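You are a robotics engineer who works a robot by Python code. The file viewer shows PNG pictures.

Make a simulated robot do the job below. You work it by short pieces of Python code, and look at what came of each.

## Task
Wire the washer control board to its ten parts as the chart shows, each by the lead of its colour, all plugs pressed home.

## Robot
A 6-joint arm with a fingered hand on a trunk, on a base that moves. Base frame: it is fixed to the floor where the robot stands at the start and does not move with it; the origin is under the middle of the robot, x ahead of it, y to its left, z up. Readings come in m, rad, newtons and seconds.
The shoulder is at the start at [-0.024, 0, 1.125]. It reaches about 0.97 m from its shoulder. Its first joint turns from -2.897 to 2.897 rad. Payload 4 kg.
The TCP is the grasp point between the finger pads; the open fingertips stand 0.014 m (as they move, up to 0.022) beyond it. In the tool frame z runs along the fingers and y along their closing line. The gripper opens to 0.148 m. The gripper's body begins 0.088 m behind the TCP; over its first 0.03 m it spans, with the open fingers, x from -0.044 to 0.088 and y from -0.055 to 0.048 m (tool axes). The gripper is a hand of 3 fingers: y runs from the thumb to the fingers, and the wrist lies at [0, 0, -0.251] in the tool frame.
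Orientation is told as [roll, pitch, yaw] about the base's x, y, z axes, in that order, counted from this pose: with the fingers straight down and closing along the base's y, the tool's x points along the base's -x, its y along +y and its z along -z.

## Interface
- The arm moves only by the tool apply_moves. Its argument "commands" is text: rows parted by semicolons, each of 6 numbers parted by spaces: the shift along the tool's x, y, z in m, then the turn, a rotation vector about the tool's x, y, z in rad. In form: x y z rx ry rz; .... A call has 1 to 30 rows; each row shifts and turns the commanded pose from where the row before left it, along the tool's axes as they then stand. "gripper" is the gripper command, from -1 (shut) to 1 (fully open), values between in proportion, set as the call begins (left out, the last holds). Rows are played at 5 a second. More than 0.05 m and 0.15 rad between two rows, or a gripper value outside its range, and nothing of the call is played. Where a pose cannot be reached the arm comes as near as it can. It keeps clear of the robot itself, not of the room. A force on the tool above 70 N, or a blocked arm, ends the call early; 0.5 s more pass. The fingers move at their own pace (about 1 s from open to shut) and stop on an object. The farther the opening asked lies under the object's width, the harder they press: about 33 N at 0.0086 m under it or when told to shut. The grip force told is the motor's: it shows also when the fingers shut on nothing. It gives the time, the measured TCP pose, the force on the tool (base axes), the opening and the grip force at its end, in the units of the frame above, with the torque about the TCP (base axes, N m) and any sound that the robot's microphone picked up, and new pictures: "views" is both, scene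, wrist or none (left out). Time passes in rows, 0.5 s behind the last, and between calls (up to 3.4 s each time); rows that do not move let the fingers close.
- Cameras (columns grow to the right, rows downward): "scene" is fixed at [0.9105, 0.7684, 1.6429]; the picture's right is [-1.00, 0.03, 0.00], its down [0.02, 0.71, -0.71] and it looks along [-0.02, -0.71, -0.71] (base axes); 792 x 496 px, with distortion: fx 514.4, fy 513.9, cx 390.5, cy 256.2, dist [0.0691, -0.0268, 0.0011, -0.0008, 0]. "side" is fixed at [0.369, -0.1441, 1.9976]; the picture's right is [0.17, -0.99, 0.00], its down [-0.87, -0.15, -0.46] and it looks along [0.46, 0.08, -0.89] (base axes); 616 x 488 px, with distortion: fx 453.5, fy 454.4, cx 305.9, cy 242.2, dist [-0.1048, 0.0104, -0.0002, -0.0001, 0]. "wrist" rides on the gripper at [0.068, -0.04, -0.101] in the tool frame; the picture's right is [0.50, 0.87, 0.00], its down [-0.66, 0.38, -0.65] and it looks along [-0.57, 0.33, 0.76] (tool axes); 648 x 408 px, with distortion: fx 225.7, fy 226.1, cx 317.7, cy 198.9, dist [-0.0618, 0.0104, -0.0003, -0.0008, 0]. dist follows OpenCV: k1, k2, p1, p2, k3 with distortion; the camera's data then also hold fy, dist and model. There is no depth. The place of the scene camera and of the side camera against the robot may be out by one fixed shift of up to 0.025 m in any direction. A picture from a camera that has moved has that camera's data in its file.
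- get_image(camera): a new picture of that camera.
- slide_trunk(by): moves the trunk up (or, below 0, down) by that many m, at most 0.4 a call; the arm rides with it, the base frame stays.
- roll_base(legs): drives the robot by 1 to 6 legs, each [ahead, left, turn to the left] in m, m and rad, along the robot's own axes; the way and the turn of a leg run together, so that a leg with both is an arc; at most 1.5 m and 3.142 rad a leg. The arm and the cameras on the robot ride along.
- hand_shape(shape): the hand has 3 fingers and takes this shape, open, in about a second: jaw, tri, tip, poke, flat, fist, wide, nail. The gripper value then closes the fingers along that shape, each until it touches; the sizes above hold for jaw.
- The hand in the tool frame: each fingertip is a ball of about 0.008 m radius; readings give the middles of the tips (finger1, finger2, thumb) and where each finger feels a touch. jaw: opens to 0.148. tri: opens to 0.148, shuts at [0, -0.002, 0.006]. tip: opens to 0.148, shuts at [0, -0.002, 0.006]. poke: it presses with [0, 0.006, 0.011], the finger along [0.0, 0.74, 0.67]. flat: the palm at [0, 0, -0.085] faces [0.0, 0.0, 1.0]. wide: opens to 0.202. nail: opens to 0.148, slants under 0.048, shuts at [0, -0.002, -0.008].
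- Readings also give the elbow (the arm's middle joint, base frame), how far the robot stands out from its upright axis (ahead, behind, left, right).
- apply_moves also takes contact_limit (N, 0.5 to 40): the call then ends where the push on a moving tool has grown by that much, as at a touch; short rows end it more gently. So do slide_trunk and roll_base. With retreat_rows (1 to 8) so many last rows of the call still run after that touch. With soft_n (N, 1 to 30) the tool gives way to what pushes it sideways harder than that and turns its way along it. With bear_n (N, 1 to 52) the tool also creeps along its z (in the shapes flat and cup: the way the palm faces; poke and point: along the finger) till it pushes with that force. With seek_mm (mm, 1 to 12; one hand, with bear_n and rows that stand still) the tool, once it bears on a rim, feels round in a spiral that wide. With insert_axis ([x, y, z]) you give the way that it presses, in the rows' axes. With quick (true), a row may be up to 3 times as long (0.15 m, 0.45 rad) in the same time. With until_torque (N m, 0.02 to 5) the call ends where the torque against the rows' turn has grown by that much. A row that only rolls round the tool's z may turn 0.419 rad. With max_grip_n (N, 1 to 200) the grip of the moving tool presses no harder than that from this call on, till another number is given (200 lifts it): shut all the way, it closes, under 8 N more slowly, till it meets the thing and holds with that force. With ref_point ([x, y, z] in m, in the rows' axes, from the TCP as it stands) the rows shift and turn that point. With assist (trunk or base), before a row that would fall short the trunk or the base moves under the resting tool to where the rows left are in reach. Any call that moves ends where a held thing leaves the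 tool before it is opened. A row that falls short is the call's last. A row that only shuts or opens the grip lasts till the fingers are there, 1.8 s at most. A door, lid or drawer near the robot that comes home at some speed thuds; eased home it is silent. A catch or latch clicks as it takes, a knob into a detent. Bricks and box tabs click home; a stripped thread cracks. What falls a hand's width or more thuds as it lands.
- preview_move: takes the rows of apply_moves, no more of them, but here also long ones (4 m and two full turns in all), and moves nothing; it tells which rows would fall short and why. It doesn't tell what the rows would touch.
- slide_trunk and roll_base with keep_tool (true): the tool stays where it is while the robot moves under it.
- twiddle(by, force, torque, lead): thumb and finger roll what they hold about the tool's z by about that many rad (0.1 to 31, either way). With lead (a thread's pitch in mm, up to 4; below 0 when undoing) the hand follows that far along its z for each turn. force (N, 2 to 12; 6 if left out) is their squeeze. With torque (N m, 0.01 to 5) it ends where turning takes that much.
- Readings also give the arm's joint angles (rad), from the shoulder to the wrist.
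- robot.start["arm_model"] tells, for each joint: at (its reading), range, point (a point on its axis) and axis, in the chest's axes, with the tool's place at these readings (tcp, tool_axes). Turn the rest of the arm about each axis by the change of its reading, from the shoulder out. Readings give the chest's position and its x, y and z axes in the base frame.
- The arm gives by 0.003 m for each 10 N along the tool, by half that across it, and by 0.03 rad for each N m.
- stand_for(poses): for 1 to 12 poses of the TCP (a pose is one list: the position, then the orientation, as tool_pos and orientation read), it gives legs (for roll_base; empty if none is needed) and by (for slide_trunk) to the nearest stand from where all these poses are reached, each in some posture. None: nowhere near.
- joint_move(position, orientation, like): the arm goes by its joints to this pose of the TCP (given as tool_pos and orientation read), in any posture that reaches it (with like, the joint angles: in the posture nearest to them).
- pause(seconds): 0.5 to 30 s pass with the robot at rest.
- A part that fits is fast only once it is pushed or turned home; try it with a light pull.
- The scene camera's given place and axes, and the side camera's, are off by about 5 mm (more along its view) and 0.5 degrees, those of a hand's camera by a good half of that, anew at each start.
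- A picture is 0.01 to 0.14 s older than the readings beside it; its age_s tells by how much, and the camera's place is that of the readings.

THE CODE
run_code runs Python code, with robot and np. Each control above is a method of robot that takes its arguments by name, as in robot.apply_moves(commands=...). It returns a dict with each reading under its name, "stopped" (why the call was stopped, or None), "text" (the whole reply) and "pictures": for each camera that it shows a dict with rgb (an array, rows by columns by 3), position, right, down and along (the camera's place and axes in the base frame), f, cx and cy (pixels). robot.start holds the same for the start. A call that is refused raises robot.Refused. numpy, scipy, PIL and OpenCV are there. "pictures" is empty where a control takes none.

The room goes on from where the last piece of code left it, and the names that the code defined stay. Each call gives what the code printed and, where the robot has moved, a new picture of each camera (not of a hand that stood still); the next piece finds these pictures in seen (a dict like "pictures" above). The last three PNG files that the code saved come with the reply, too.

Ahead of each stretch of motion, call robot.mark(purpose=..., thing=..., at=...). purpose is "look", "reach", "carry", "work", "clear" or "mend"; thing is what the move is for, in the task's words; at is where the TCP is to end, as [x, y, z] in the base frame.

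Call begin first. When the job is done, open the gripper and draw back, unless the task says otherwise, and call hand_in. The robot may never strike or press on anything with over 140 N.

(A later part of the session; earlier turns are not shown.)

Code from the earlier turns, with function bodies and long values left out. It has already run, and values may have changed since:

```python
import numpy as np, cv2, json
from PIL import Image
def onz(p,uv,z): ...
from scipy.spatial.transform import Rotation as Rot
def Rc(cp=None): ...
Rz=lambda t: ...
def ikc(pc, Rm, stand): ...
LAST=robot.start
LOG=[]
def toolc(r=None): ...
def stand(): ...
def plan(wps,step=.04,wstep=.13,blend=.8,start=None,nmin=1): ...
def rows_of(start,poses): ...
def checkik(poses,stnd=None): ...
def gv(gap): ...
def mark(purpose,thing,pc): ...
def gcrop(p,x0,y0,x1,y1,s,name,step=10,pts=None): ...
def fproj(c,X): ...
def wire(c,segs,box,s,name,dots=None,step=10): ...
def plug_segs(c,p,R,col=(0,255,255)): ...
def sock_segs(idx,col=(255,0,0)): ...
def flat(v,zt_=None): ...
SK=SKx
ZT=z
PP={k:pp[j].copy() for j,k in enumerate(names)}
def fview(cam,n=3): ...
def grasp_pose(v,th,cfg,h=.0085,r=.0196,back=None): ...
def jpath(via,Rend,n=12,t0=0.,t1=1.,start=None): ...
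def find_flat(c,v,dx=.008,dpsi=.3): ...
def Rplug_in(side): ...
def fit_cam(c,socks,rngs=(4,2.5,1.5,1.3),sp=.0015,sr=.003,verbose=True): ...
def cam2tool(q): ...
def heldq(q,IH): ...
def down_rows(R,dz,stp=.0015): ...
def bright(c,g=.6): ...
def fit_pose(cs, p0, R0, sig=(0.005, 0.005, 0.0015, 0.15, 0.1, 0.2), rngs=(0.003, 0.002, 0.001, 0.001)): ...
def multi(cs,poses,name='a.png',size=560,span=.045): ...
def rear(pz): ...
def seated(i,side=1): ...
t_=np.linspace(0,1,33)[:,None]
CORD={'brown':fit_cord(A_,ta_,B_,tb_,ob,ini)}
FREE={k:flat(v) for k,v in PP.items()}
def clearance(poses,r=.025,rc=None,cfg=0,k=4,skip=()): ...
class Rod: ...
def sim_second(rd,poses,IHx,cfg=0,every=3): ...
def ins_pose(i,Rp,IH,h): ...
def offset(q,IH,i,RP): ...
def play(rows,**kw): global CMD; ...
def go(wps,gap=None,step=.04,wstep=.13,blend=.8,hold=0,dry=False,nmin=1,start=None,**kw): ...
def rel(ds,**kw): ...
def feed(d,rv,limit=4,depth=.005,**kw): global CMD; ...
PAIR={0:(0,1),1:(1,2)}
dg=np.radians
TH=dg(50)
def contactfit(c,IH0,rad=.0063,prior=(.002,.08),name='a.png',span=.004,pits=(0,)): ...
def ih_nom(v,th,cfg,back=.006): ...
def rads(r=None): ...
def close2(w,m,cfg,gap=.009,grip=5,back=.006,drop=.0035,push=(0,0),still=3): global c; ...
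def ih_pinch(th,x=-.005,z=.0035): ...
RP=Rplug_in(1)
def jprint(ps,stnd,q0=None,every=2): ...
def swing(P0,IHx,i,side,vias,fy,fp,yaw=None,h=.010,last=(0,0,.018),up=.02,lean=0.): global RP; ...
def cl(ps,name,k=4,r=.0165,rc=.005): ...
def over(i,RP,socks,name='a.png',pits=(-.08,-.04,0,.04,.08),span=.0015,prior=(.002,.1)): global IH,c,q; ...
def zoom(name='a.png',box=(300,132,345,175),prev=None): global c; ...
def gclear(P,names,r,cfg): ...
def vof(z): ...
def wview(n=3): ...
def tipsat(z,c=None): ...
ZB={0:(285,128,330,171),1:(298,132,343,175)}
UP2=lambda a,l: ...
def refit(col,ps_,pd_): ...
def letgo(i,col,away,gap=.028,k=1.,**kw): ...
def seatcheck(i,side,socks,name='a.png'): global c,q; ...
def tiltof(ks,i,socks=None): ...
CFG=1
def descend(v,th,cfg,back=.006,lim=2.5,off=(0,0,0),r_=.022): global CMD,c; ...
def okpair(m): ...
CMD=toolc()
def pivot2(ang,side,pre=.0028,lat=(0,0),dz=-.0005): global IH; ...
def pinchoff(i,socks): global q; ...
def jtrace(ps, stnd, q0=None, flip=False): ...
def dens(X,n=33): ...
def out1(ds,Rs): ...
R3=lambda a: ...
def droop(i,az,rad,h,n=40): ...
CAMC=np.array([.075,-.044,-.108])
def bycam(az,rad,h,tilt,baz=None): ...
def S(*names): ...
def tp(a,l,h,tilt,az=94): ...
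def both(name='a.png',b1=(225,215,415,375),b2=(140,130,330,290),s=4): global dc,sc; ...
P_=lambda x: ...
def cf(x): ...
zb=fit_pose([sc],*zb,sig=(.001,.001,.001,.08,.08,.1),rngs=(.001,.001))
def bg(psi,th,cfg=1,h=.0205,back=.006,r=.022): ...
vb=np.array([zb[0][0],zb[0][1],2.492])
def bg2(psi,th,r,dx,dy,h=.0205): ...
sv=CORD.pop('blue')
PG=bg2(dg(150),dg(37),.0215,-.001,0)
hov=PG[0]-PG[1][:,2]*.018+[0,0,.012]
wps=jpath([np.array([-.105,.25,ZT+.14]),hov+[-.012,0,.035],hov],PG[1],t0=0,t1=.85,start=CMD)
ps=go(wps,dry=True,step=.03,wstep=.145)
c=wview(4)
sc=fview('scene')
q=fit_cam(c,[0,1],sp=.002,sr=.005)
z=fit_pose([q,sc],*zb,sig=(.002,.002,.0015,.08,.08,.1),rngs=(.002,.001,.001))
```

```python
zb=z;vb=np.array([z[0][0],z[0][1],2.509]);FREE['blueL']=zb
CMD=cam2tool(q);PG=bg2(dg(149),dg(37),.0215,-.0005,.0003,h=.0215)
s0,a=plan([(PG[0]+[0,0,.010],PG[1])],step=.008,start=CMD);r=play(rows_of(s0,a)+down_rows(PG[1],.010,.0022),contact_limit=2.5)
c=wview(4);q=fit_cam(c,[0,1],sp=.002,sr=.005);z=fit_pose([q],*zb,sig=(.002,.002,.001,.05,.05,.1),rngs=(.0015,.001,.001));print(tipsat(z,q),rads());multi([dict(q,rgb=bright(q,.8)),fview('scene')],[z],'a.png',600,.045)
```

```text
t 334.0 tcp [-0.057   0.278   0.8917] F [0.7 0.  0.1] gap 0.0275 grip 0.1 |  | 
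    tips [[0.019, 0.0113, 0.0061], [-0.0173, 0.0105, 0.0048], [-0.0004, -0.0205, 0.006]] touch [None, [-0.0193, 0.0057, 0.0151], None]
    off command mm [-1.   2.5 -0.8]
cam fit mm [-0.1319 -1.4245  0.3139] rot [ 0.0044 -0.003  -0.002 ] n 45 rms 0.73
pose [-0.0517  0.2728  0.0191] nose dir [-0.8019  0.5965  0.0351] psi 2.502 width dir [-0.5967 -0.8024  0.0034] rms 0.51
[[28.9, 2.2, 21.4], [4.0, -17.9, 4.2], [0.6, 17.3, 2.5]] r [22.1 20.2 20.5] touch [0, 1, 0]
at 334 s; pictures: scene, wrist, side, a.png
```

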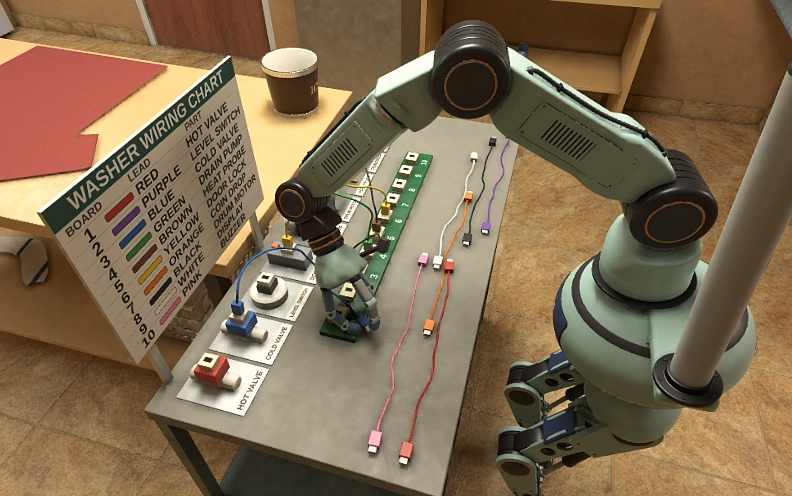

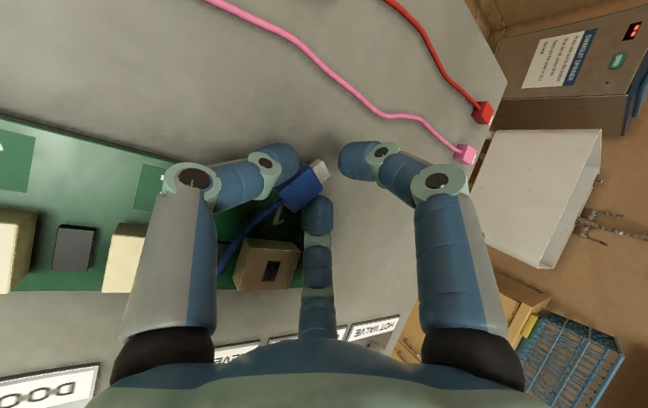

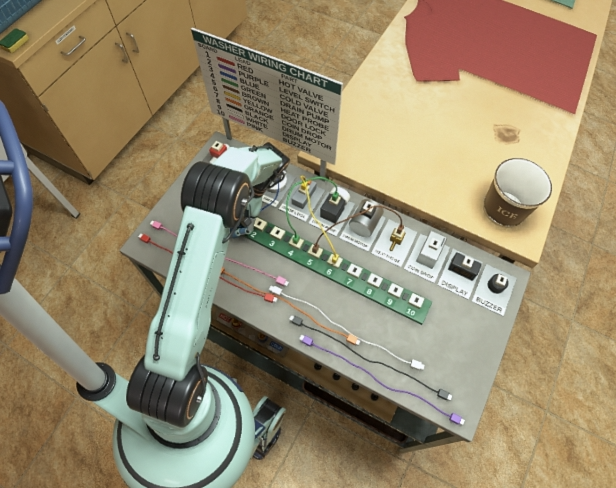

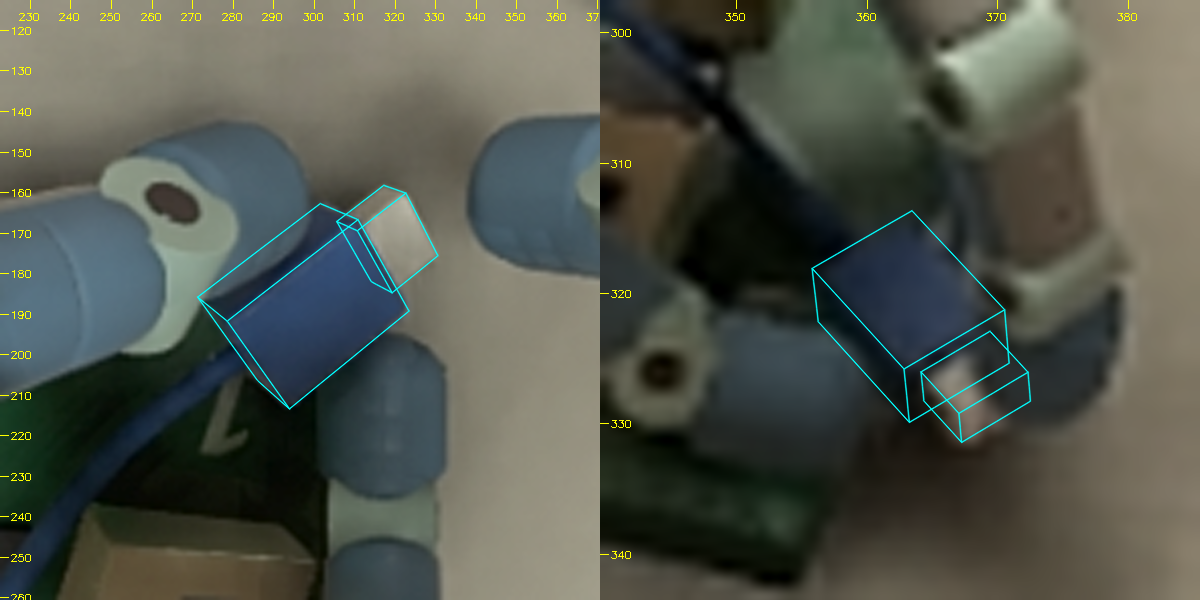

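```python
mark('mend','blue lead, plug',CMD[0]+[-.046,.034,-.011])
r=rel([[0,0,0]]*4,gripper=gv(.011),max_grip_n=4);print(rads())
f=np.array([-.8,.6,0]);r=rel([f*.003+[0,0,.0015],f*.008+[0,0,.001],f*.012,f*.012+[0,0,-.003],f*.011+[0,0,-.005],f*.008+[0,0,-.004],f*.003+[0,0,-.0015]],contact_limit=3);print(rads())
c=wview(4);sc=fview('scene');multi([dict(c,rgb=bright(c,.8)),sc],[(zb[0]+f*.057+[0,0,-.011],zb[1])],'a.png',600,.06)
```

```text
t 335.2 tcp [-0.057   0.2779  0.8916] F [-0.1  0.1  0.2] gap 0.0177 grip 4.1 |  | 
    tips [[0.0093, 0.0051, 0.0038], [-0.0142, 0.01, 0.0057], [-0.0001, -0.0161, 0.0057]] touch [None, [-0.0115, 0.0044, 0.0056], [-0.0025, -0.0109, 0.0055]]
    off command mm [-1.   2.4 -0.9]
r [10.6 17.4 16.1] touch [0, 1, 1]
t 338.2 tcp [-0.1045  0.31    0.8797] F [0.8 0.1 0.5] gap 0.0177 grip 4.3 |  | 
    tips [[0.0093, 0.0051, 0.0038], [-0.0152, 0.0093, 0.0067], [-0.0002, -0.0162, 0.0052]] touch [None, [-0.0118, 0.0039, 0.0064], [-0.0033, -0.012, 0.0058]]
    off command mm [-2.9  0.3 -1.8]
r [10.6 17.8 16.2] touch [0, 1, 1]
at 338 s; pictures: scene, wrist, side, a.png
```

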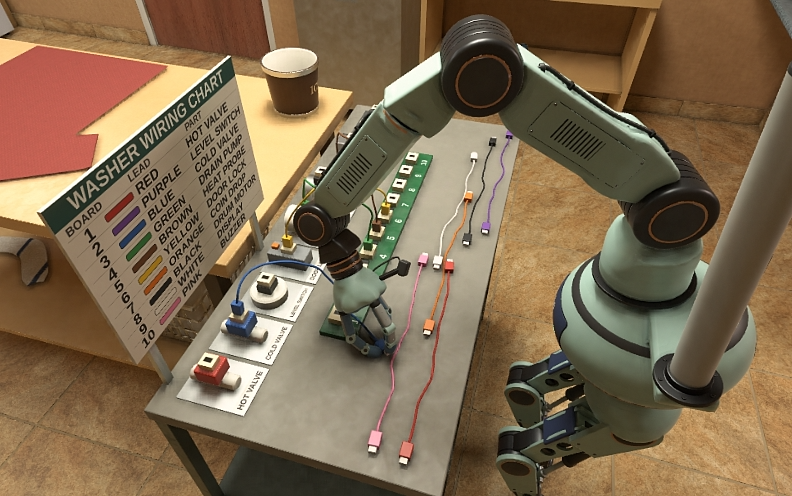

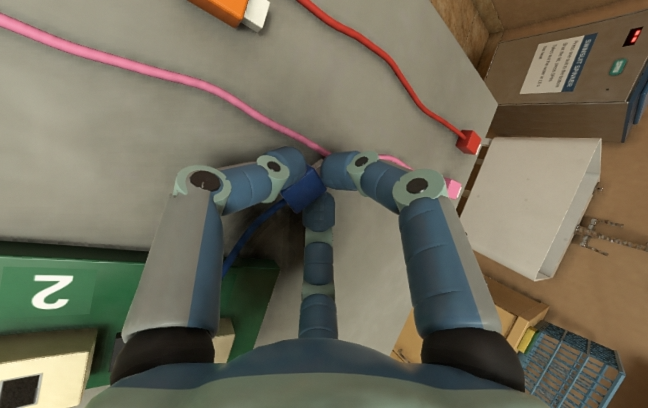

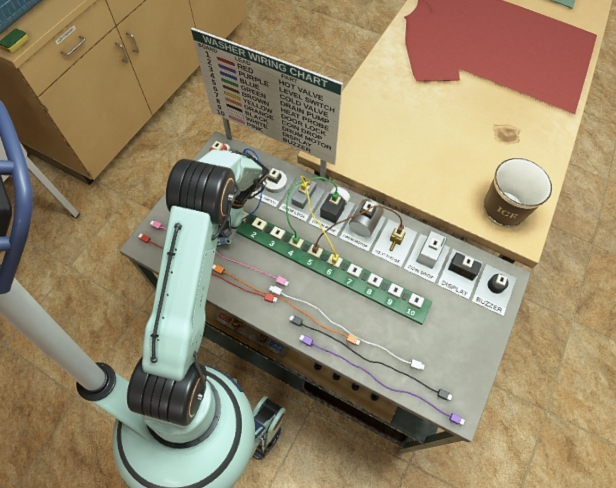

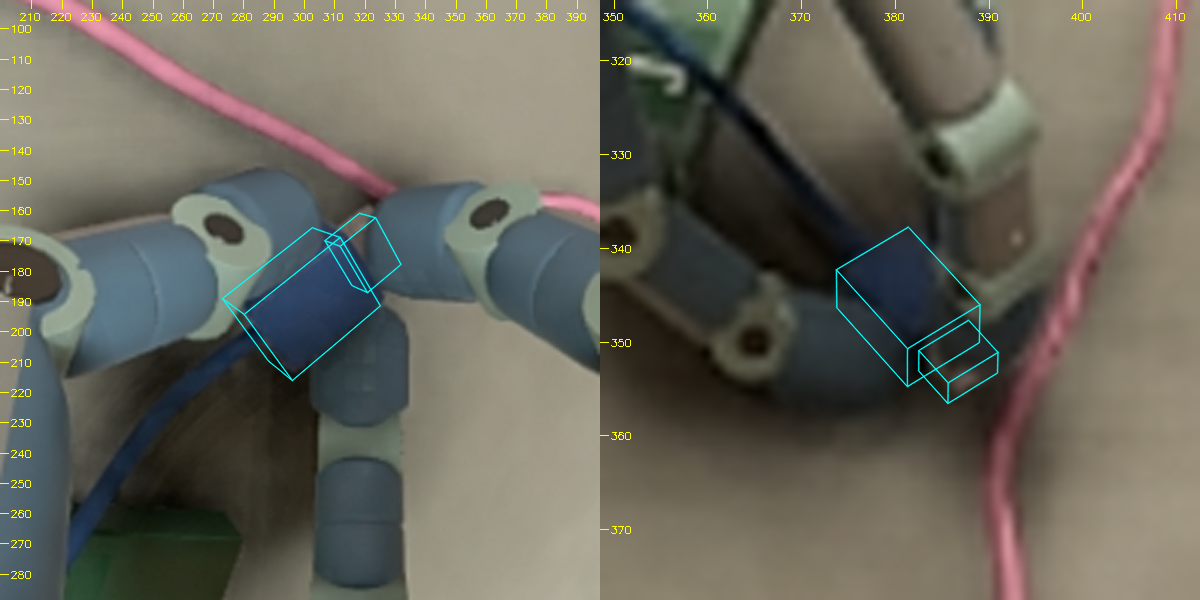

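```python
v=np.array([*(zb[0]+f*.057)[:2],2.51]);v[:2]+=(toolc()[0]-CMD[0])[:2]*.5;print(v)
CMD=(np.r_[cam2tool(c)[0][:2],CMD[0][2]],CMD[1])
PG=grasp_pose([v[0],v[1],dg(148)],TH,1,h=.0108,r=.022,back=.006)
print(clearance([PG],r=.022,cfg=1,skip=('blueL','table','cord blue'),k=4))
s0,a=plan([PG],step=.004,wstep=.07,start=CMD);r=play([np.zeros(6)]*2+rows_of(s0,a),gripper=gv(.028),contact_limit=3)
c=wview(4);w=find_flat(c,v,dx=.005,dpsi=.2);m=np.array(tipsat(flat(w),c))[list(PAIR[1])]*1e-3;print('pair',np.round(m*1e3,1).tolist(),rads(),okpair(m));multi([dict(c,rgb=bright(c,.8)),fview('scene')],[flat(w)],'a.png',600,.045)
```

```text
[-0.099   0.3078  2.51  ]
[((5.9, 0, 18), 'board'), ((16.2, 0, 47), 'cord green'), ((19.0, 0, 22), 'sock0'), ((23.9, 0, 47), 'cord yellow')]
t 340.6 tcp [-0.0984  0.3077  0.8823] F [ 0.3 -0.1  0.9] gap 0.0271 grip 0.1 | stopped in row 7: the force on the tool changed by as much as was aske | 
    tips [[0.014, 0.0086, 0.0038], [-0.0185, 0.0112, 0.0057], [-0.0009, -0.0218, 0.0063]] touch [None, None, [-0.0053, -0.024, 0.015]]
    off command mm [0. 0. 0.]
flat [-0.0975  0.3083  2.529 ] moved [0.0015 0.0005 0.019 ]
pair [[-1.4, -18.2, 5.6], [-4.1, 19.1, 4.4]] r [16.4 21.6 21.8] touch [0, 0, 1] True
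at 341 s; pictures: scene, wrist, side, a.png
```

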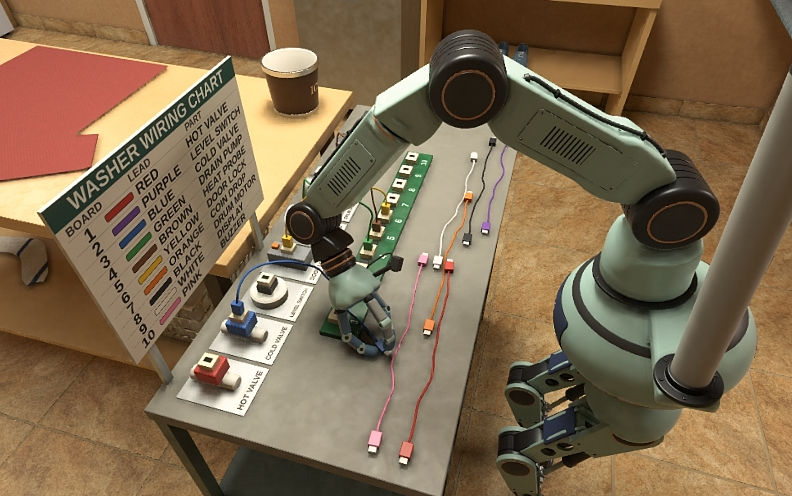

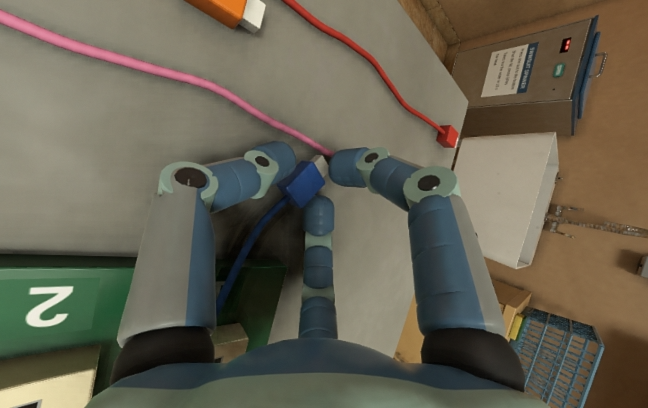

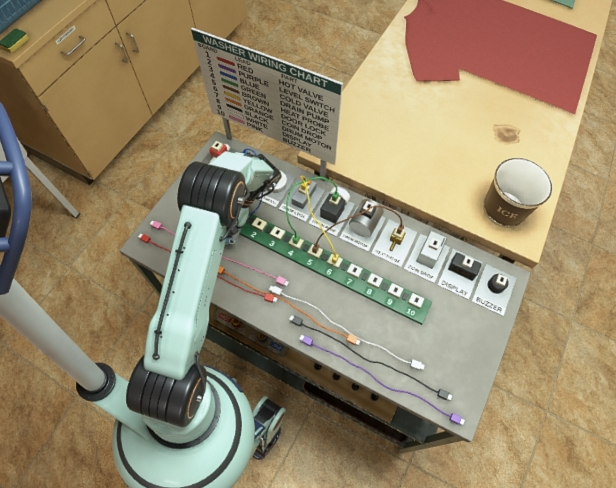

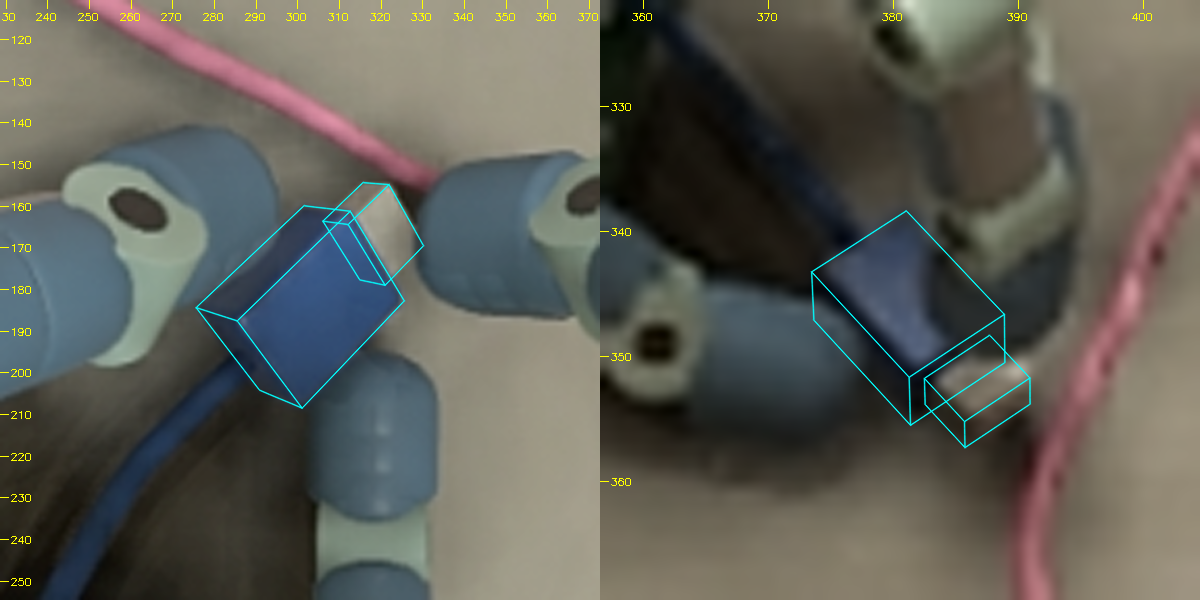

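```python
p,R=toolc();print('theta',np.degrees(np.arccos(-R[2,2])),'az',np.degrees(np.arctan2(R[1,2],R[0,2])),p-PG[0],p-cam2tool(c)[0])
FREE['blueL']=flat(w);PP['blueL']=w
P0,IHx=ih_nom(w,dg(55),1,back=.005)
wps=swing(P0,IHx,2,1,[(-.09,.265,.085),(-.045,.19,.10)],[.35,.9],[.35,.85],up=.025)
s0,ps=plan(wps,.03,.13,.8,start=P0);sv=CORD.pop('blue');print(len(ps),checkik(ps),clearance(ps[1:],r=.0165,rc=.008,cfg=1,skip=('blueL',),k=5));CORD['blue']=sv
for p,R in ps[::2]: print(np.round(p-[0,0,ZT],3),'cam',np.round(p+R@CAMC-[0,0,ZT],3),'body',np.round(p-.125*R[:,2]-[0,0,ZT],3))
i=11;A_,B_=seated(11,1),flat(w);a_,(b_,tb)=rear(A_)[0],rear(B_)
ini=(1-t_)**3*a_+3*(1-t_)**2*t_*(a_+[0,-.05,.11])+3*(1-t_)*t_*t_*(b_+.14*tb)+t_**3*b_
for sd in(1,-1):
    rd=Rod(seated(11,sd),B_,ini,Lg=.11,mp=.2)
    for _ in range(10): rd.step(B=B_)
    print(sd,'tw0 %.2f'%rd.tw0,np.round(rd.curve()[2::4]-[0,0,ZT],3).tolist());r2=sim_second(rd,[P0]+ps+[ps[-1]]*4,IHx,1);print(np.round(r2.curve()[2::3]-[0,0,ZT],3).tolist())
```

```text
theta 44.52775162556505 az 148.3723743499843 [-0.0024  0.0018 -0.0005] [ 0.0003 -0.0003 -0.0005]
17 margin 0.54 reach 0.589 jump 0.23 [((-2.6, 0, 47), 'cord green'), ((14.9, 0, 47), 'cord yellow'), ((17.6, 15, 0), 'sock2'), ((18.6, 15, 4), 'sock1'), ((23.9, 0, 16), 'board')]
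[-0.093  0.305  0.034] cam [-0.085  0.207  0.131] body [-0.01   0.246  0.105]
[-0.092  0.292  0.058] cam [-0.108  0.206  0.165] body [-0.026  0.235  0.146]
[-0.091  0.276  0.074] cam [-0.133  0.211  0.188] body [-0.047  0.226  0.179]
[-0.086  0.259  0.086] cam [-0.151  0.221  0.203] body [-0.062  0.224  0.203]
[-0.074  0.239  0.09 ] cam [-0.153  0.232  0.204] body [-0.066  0.224  0.214]
[-0.062  0.219  0.094] cam [-0.149  0.245  0.2  ] body [-0.064  0.228  0.219]
[-0.05   0.199  0.098] cam [-0.135  0.258  0.191] body [-0.055  0.233  0.218]
[-0.02   0.175  0.088] cam [-0.099  0.262  0.162] body [-0.022  0.236  0.198]
[0.    0.163 0.061] cam [-0.076  0.261  0.125] body [0.    0.235 0.163]
1 tw0 0.10 [[0.148, 0.341, 0.119], [0.117, 0.294, 0.14], [0.078, 0.253, 0.111], [0.037, 0.238, 0.065], [-0.01, 0.251, 0.026], [-0.062, 0.283, 0.007]]
hand-cord mm [ 4 12 23 31 29 27 23 18 13  7  3  5  5  5] twist 1.82
[[0.15, 0.347, 0.12], [0.134, 0.328, 0.161], [0.108, 0.298, 0.187], [0.079, 0.261, 0.195], [0.051, 0.223, 0.187], [0.027, 0.189, 0.165], [0.009, 0.163, 0.129], [0.001, 0.151, 0.083]]
-1 tw0 -3.04 [[0.15, 0.339, 0.118], [0.126, 0.285, 0.131], [0.089, 0.246, 0.099], [0.043, 0.236, 0.056], [-0.009, 0.251, 0.023], [-0.062, 0.283, 0.008]]
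hand-cord mm [12 23 31 30 27 25 20 14  7  1  2  7  7  7] twist -1.30
[[0.151, 0.346, 0.12], [0.137, 0.326, 0.161], [0.113, 0.293, 0.187], [0.085, 0.256, 0.195], [0.056, 0.219, 0.188], [0.03, 0.186, 0.165], [0.01, 0.162, 0.129], [0.001, 0.151, 0.083]]
at 341 s; pictures: none, as the robot has not moved
```

```python
CMD=cam2tool(c);PG=grasp_pose([w[0],w[1],dg(146)],dg(50.5),1,h=.0112,r=.022,back=.006)
s0,a=plan([PG],step=.003,wstep=.05,start=CMD);r=play(rows_of(s0,a)+[np.zeros(6)])
c=wview(4);w=find_flat(c,w,dx=.003,dpsi=.1);m=np.array(tipsat(flat(w),c))[list(PAIR[1])]*1e-3;print('pair',np.round(m*1e3,1).tolist(),rads(),okpair(m))
if okpair(m):
    r=close2(w,m,1,drop=.004);IH=ih_pinch(TH);c=wview(4);IH=contactfit(c,IH,pits=(-.08,-.04,0,.04,.08),span=.003)
```

```text
t 341.9 tcp [-0.0935  0.3051  0.8832] F [ 0.3 -0.2  0.1] gap 0.0274 grip 0.0 |  | 
    off command mm [ 1.  -1.2 -0.1]
flat [-0.0982  0.3073  2.522 ] moved [-0.0008 -0.001  -0.0071]
pair [[-5.6, -19.8, 6.2], [-6.8, 17.3, 6.1]] r [21.3 21.6 21. ] touch [] False
at 342 s; pictures: scene, wrist, side
```

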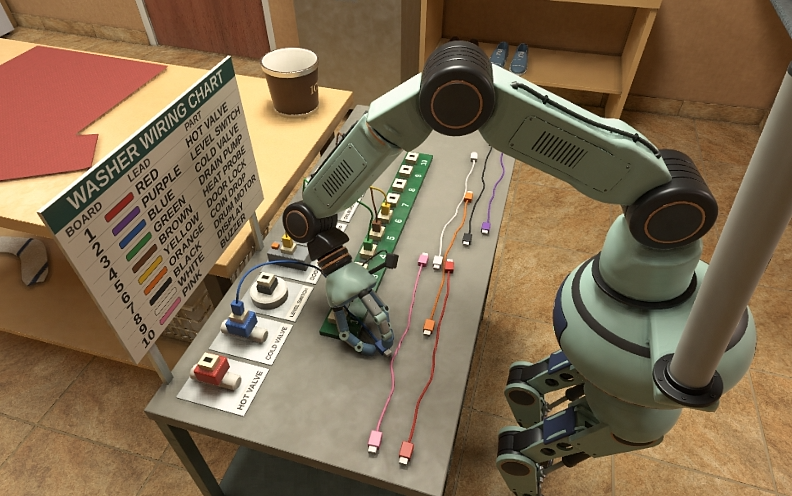

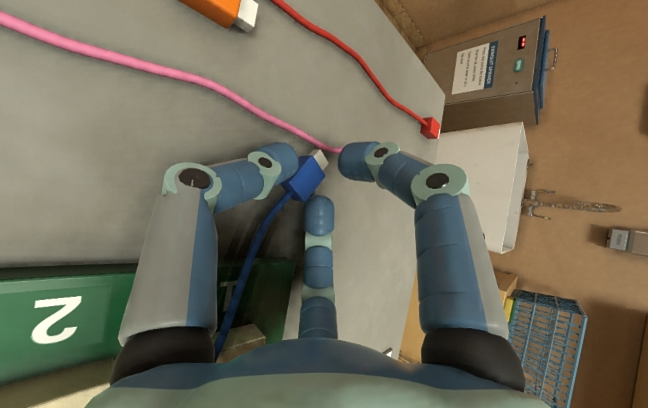

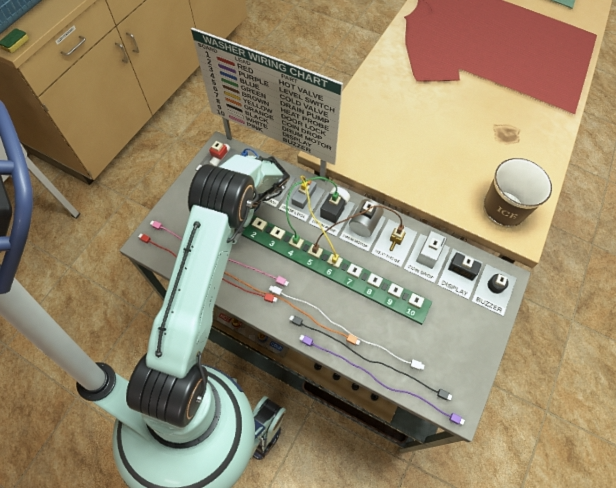

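```python
r=close2(w,m,1,drop=.0055);IH=ih_pinch(TH);c=wview(4);IH=contactfit(c,IH,pits=(-.08,-.04,0,.04,.08),span=.003)
```

```text
t 343.3 tcp [-0.0938  0.3042  0.8786] F [-0.4 -0.9  3.5] gap 0.0174 grip 5.1 |  | 
    tips [[0.0079, 0.0047, 0.0014], [-0.0146, 0.0105, 0.0063], [0.0004, -0.0146, 0.0048]] touch [None, [-0.0108, 0.006, 0.0061], [-0.0031, -0.012, 0.0076]]
    off command mm [ 0.2 -1.   0.8]
r [ 9.2 18.  14.6] touch [0, 1, 1]
coarse [1.  0.  0.5] 0 in hand: theta 49.7 tips [[1.2, 2.1, 18.4], [-5.9, -14.6, 3.0], [-6.6, 14.7, 3.5]] n 46 rms 0.31 moved [-0.1  0.   0.3] [ 0.03 -0.01  0.  ]
at 343 s; pictures: scene, wrist, side, a.png
```

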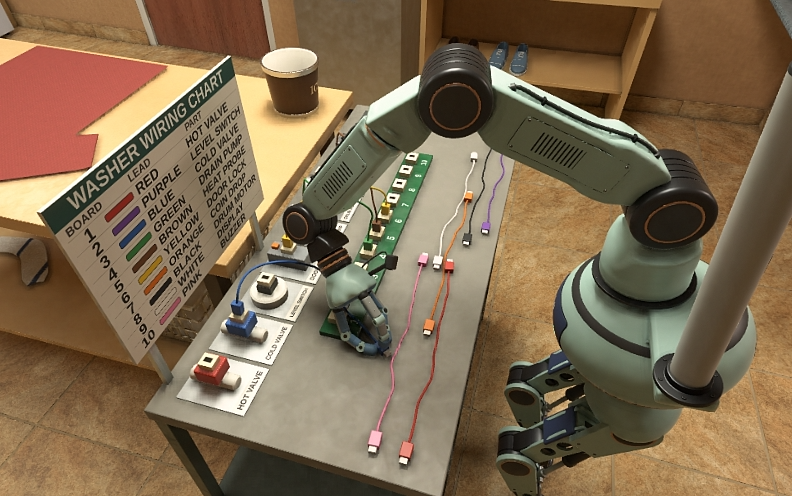

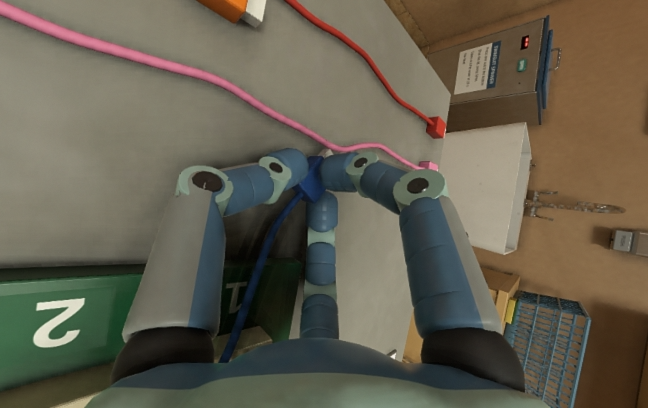

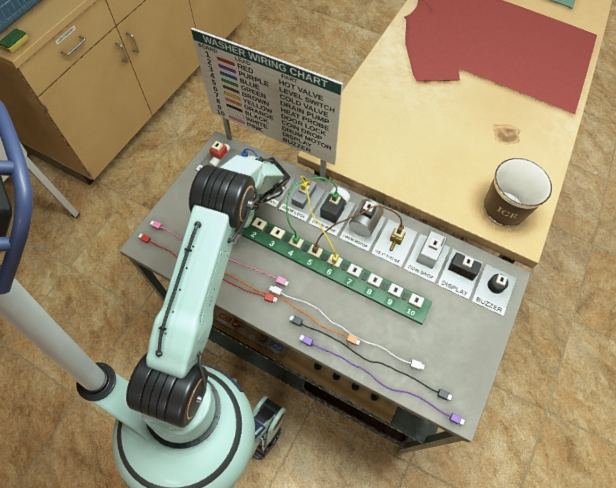

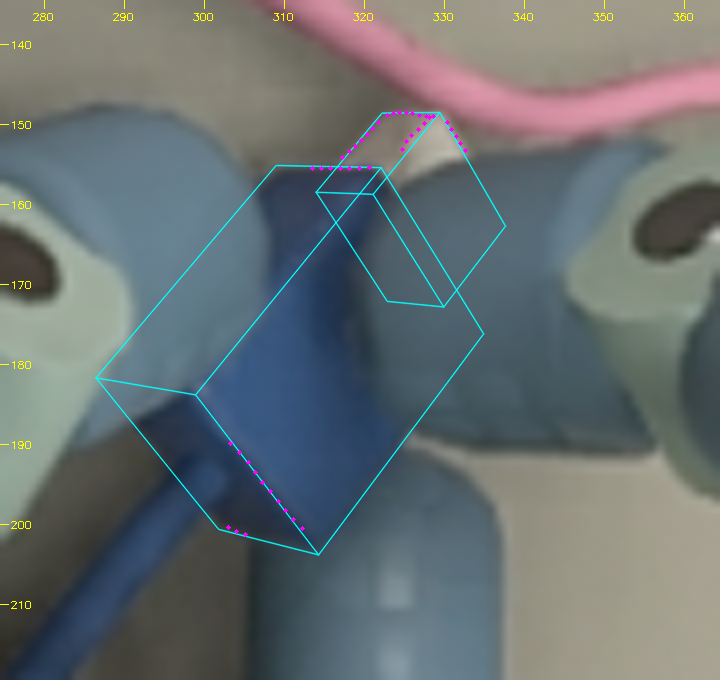

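```python
def pitched(IH,ang):
    pv=np.array(LAST['fingertips'])[list(PAIR[CFG])].mean(0);Q=Rot.from_rotvec(IH[1][:,1]*ang).as_matrix();return pv+Q@(IH[0]-pv),Q@IH[1]
FREE.pop('blueL',None);CORD.pop('blue',None)
IHx=pitched(IH,dg(5));print(np.degrees(np.arcsin(IHx[1][2,0])))
wps=swing(CMD,IHx,2,1,[(-.09,.265,.085),(-.045,.19,.10)],[.35,.9],[.35,.85],up=.025)
ps=go(wps,dry=True,step=.03,wstep=.13);print(cl(ps[1:],'blueL'))
mark('mend','blue lead, plug to socket 3',ps[-1][0]);r=go(wps,step=.03,wstep=.13,hold=1,gripper=gv(.009),max_grip_n=20)
IH=IHx;d,rv=over(2,RP,[2,3,4])
```

```text
54.70622705611705
17 rows margin 0.58 reach 0.580 jump 0.22
[((10.8, 0, 47), 'cord green'), ((21.0, 15, 0), 'sock2'), ((22.3, 15, 4), 'sock1'), ((23.8, 0, 16), 'board')]
18 rows margin 0.58 reach 0.580 jump 0.22
t 347.4 tcp [-0.0009  0.1623  0.9224] F [ 0.  -0.4  0.7] gap 0.0134 grip 11.9 |  | 
    tips [[0.0021, 0.0022, -0.0001], [-0.0112, 0.0118, 0.006], [0.0, -0.0137, 0.0054]] touch [[-0.0028, 0.0037, 0.0077], [-0.0109, 0.0072, 0.0053], [-0.0027, -0.0084, 0.0059]]
    off command mm [ 1.2  0.1 -0. ]
coarse [ 1.   0.  -1.5] 0.08 in hand: theta 63.0 tips [[-7.8, 0.6, 14.1], [-6.1, -13.7, 4.2], [-6.8, 14.1, 3.9]] n 53 rms 0.38 moved [ 1.8  1.2 -0.6] [-0.11  0.07  0.04]
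socket fit mm [-0.7  1.8 -1.2] n 63 rms 0.44
nose - slot mm [-0.1 -1.1  8.7] plug rot [-0.15   0.044  0.114]
at 347 s; pictures: scene, wrist, side, a.png
```

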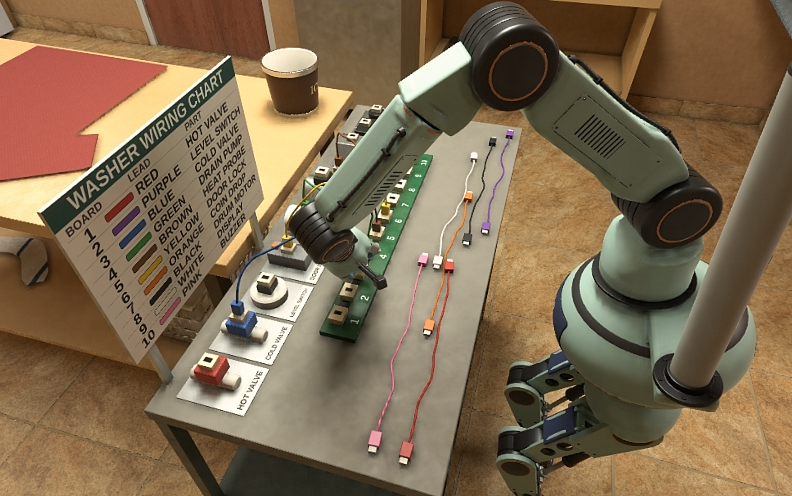

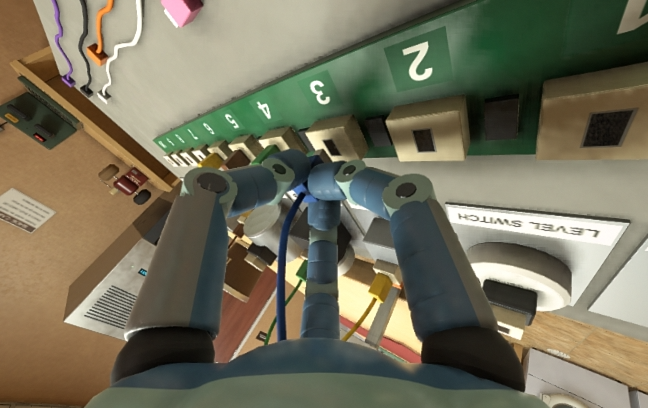

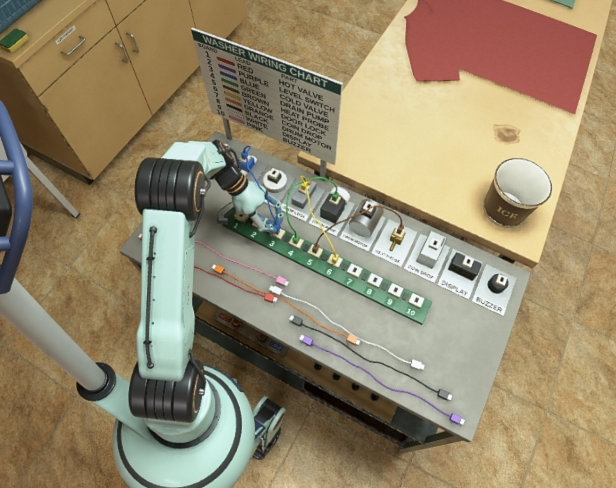

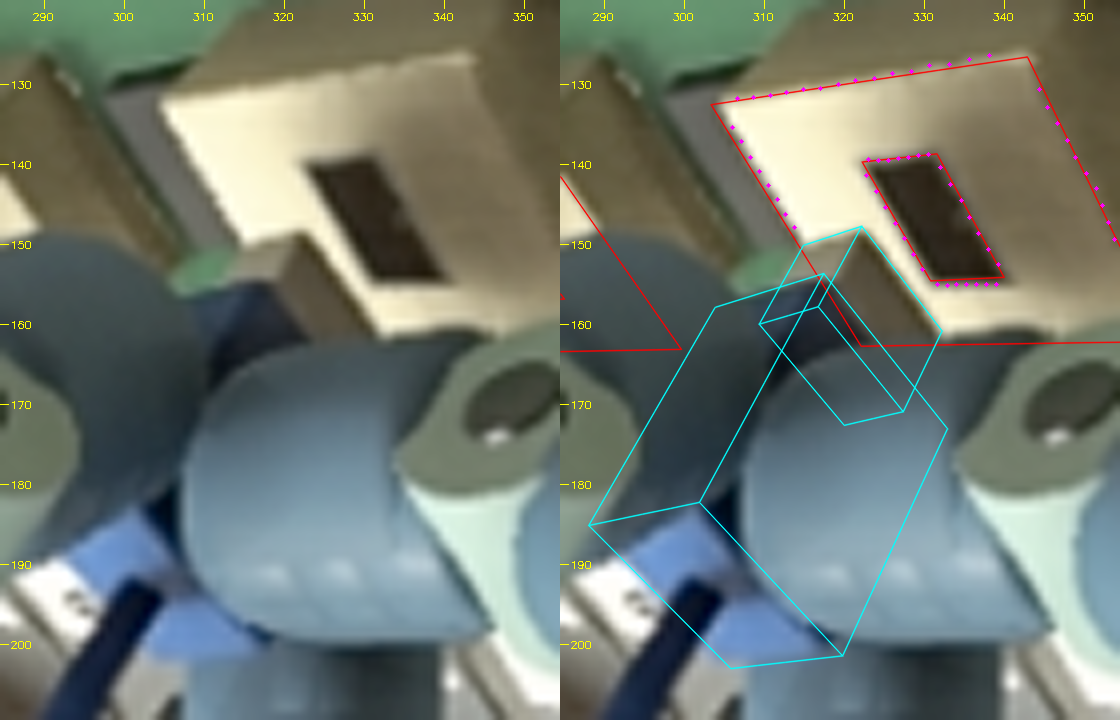

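```python
for L in LOG:
    if 215<L['time_s']<300 and L['grip_force']>3: print(L['time_s'],'gap',L['finger_gap'],'grip',L['grip_force'],np.round(np.array(L['fingertips'])*1e3,1).tolist(),[int(t is not None) for t in (L.get('touch') or [])],np.round(Rc().T@np.array(L.get('mean force',L['wrist_force'])),1),L.get('heard',''))
```

```text
224.1 gap 0.0171 grip 5.0 [[7.9, 3.7, 2.4], [-14.0, 10.7, 6.5], [0.4, -15.0, 5.7]] [0, 1, 1] [ 0.8 -0.3  2.3] 
225.0 gap 0.0159 grip 14.2 [[2.8, 2.3, -1.6], [-14.1, 10.3, 6.3], [0.1, -13.9, 5.2]] [1, 1, 1] [ 0.1 -0.   1.3] 
228.3 gap 0.0158 grip 13.8 [[0.6, 2.2, -0.8], [-14.7, 10.0, 5.8], [0.1, -13.9, 5.2]] [1, 1, 1] [-0.4  0.9  0.3] 
230.4 gap 0.0152 grip 8.8 [[3.4, 1.5, -0.4], [-14.0, 9.3, 6.2], [0.5, -15.2, 5.6]] [0, 1, 1] [ 0.2 -0.3 -0.2] 
234.4 gap 0.0161 grip 14.0 [[0.7, 1.4, -1.3], [-14.1, 8.7, 6.4], [-0.7, -14.7, 4.2]] [1, 1, 1] [ 0.1  0.2 -0.2] 
236.2 gap 0.0158 grip 18.9 [[0.9, 0.3, -0.9], [-14.1, 8.7, 6.4], [-0.7, -14.7, 4.2]] [1, 1, 1] [-0.8 -0.5  0.8] 
237.9 gap 0.016 grip 15.9 [[0.0, 0.1, -1.8], [-14.9, 8.5, 5.6], [0.2, -15.7, 4.7]] [1, 1, 1] [-0.8  0.6  0.3] 
239.8 gap 0.0152 grip 19.4 [[-1.0, 0.4, -1.2], [-15.7, 9.1, 5.9], [-0.7, -14.6, 4.2]] [1, 1, 1] [-2.2 -1.8  1.1] 
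241.1 gap 0.0156 grip 20.0 [[-2.3, 0.3, -2.5], [-14.8, 7.6, 6.1], [-0.7, -14.6, 4.2]] [1, 1, 1] [ 1.7 -1.6 17.8] snap
242.8 gap 0.0145 grip 9.6 [[1.2, 0.7, -0.4], [-15.9, 8.5, 5.3], [-0.2, -15.2, 6.0]] [0, 1, 1] [-0.1 -0.2 -0.5] 
243.9 gap 0.0155 grip 19.9 [[-0.9, -1.0, -3.1], [-14.2, 8.9, 5.9], [-0.2, -14.4, 4.9]] [1, 1, 1] [-0.8 -0.8 -3.4] 
258.1 gap 0.0175 grip 5.3 [[14.9, 6.0, 5.0], [-15.5, 5.2, 5.4], [0.2, -12.1, 3.7]] [1, 1, 0] [-0.1 -0.  -0.2] 
264.0 gap 0.0146 grip 20.1 [[13.7, 2.7, 4.1], [-13.4, 2.2, 4.9], [-0.3, -5.1, 0.8]] [1, 1, 1] [ 0.1  0.3 -0.4] 
268.2 gap 0.0145 grip 10.2 [[14.4, 3.5, 5.2], [-14.1, 2.3, 5.3], [0.5, -7.9, 2.2]] [1, 1, 1] [-0.1 -0.3 -0.4] 
270.4 gap 0.0149 grip 9.9 [[14.4, 3.5, 5.2], [-14.5, 2.9, 5.0], [0.5, -7.9, 2.2]] [1, 1, 1] [0.2 0.2 0.8] 
272.2 gap 0.0158 grip 20.3 [[14.6, 5.2, 3.7], [-12.6, 2.9, 3.6], [0.6, -0.7, -2.0]] [1, 1, 1] [-1.  -0.8 18.8] 
273.1 gap 0.0148 grip 22.4 [[12.9, 2.3, 2.7], [-13.7, -2.1, 2.7], [0.1, 2.2, -5.0]] [1, 1, 1] [ 1.5 -1.3 18.1] 
274.5 gap 0.0139 grip 10.6 [[13.4, 2.0, 3.9], [-13.0, -3.4, 3.3], [0.2, -3.4, -0.7]] [1, 1, 0] [-0.7 -1.4 -0.7] 
279.2 gap 0.0155 grip 25.6 [[13.9, 7.2, 6.4], [-12.5, 8.6, 6.3], [0.6, -14.9, 6.7]] [1, 1, 1] [ 0.4 -0.2  0.1] 
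280.5 gap 0.0159 grip 26.3 [[1.3, 10.1, 0.7], [-9.7, 7.8, 3.6], [-0.4, -14.2, 3.5]] [1, 1, 1] [ 3.3 -4.6 17.1] 
281.4 gap 0.0166 grip 25.8 [[1.0, 11.0, 0.9], [-9.4, 9.6, 4.2], [-0.3, -12.1, 3.0]] [1, 1, 1] [-0.5 -7.2 23.7] snap
282.9 gap 0.0152 grip 25.7 [[2.2, 9.9, 2.1], [-8.7, 8.7, 3.6], [-0.2, -13.4, 4.7]] [1, 1, 1] [-1.4 -6.1  0.7] 
283.8 gap 0.0149 grip 25.8 [[2.3, 8.9, 1.7], [-8.0, 8.3, 5.0], [0.5, -14.8, 4.8]] [1, 1, 1] [-1.1 -5.1  0.5] 
284.8 gap 0.0147 grip 26.0 [[2.3, 8.9, 1.7], [-8.0, 8.3, 5.0], [0.5, -14.8, 4.8]] [1, 1, 1] [ 0.3 -4.1 -2.4] 
293.4 gap 0.0183 grip 4.8 [[7.5, 4.9, 3.1], [-12.0, 9.6, 4.6], [-0.1, -16.8, 4.9]] [0, 1, 1] [-0.3 -1.2  3.8] 
295.9 gap 0.0182 grip 14.3 [[1.6, 0.7, -0.6], [-12.6, 9.5, 4.7], [-0.1, -16.8, 4.9]] [1, 1, 1] [-0.3  0.9 -0.1] 
297.5 gap 0.0187 grip 8.4 [[3.3, 2.2, -0.2], [-12.8, 9.2, 5.2], [-0.1, -16.8, 4.9]] [0, 1, 1] [0.2 0.3 0.3]
at 347 s; pictures: none, as the robot has not moved
```

```python
print(ZB)
mark('work','blue plug into socket 3',CMD[0]-[0,0,.016]);r=feed(d+[0,.0003,0],rv*[.75,.3,.7],limit=3.5,depth=.006);zoom(box=ZB[CFG]);print(rads());m_=pinchoff(2,[2,3,4])
```

```text
{0: (285, 128, 330, 171), 1: (298, 132, 343, 175)}
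t 349.3 tcp [-0.0015  0.1597  0.9145] F [-0.1  1.1  0.9] gap 0.013 grip 15.9 | stopped in row 7: the force on the tool changed by as much as was aske | 
    tips [[0.0021, 0.0022, -0.0001], [-0.0112, 0.0118, 0.006], [0.0007, -0.0129, 0.0054]] touch [[-0.0037, 0.0038, 0.0079], [-0.0108, 0.0071, 0.0056], [-0.0024, -0.0091, 0.0059]]
    off command mm [0. 0. 0.]
r [ 3.  16.3 12.9] touch [1, 1, 1]
socket fit mm [-0.3  2.   0.2] n 27 rms 0.31
pinch - slot mm [-0.1  5.7 27. ] hand tilt 28.9
at 349 s; pictures: scene, wrist, side, a.png
```

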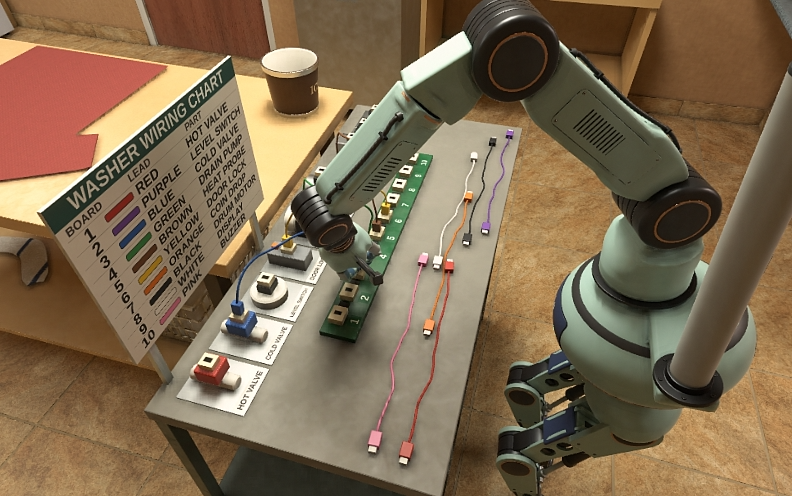

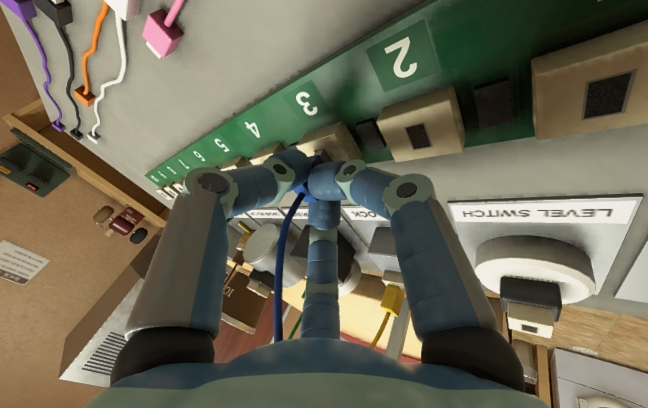

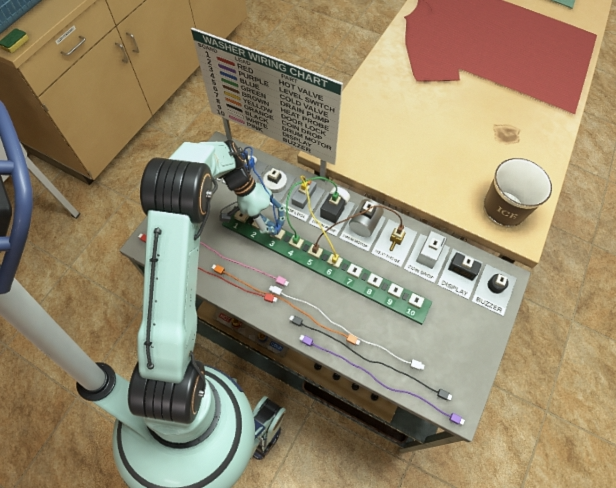

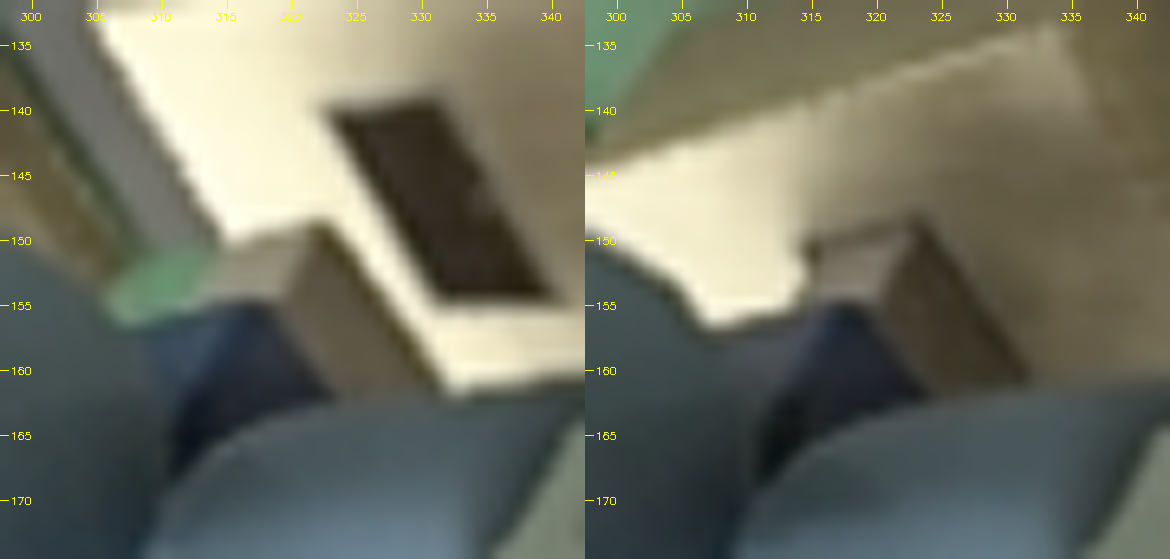

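```python
def ovl(i,name='a.png',box=None,s=16):
    box=box or (300,135,345,175);q2=dict(q,rgb=bright(q,.65))
    Image.fromarray(np.hstack([gcrop(q2,*box,s,None,5),wire(q2,sock_segs([i])+plug_segs(q,*heldq(q,IH)),box,s,None,step=5)])).save(name)
    u=fproj(q,np.array([SK[i],SK[i]+[.001,0,0],SK[i]+[0,.001,0],SK[i]+[0,0,.001]]));print('px per mm a,l,z',np.round(u[1:]-u[0],2).tolist())
ovl(2);offset(q,IH,2,RP);S('sock_segs')
```

```text
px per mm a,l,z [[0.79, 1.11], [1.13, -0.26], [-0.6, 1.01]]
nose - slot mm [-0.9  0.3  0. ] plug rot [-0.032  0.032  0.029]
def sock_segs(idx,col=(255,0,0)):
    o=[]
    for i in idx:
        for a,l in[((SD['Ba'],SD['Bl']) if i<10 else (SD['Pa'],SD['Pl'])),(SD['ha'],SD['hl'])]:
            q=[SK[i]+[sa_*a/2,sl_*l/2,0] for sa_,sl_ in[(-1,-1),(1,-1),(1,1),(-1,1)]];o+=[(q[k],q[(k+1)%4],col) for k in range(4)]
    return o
at 349 s; pictures: a.png
```

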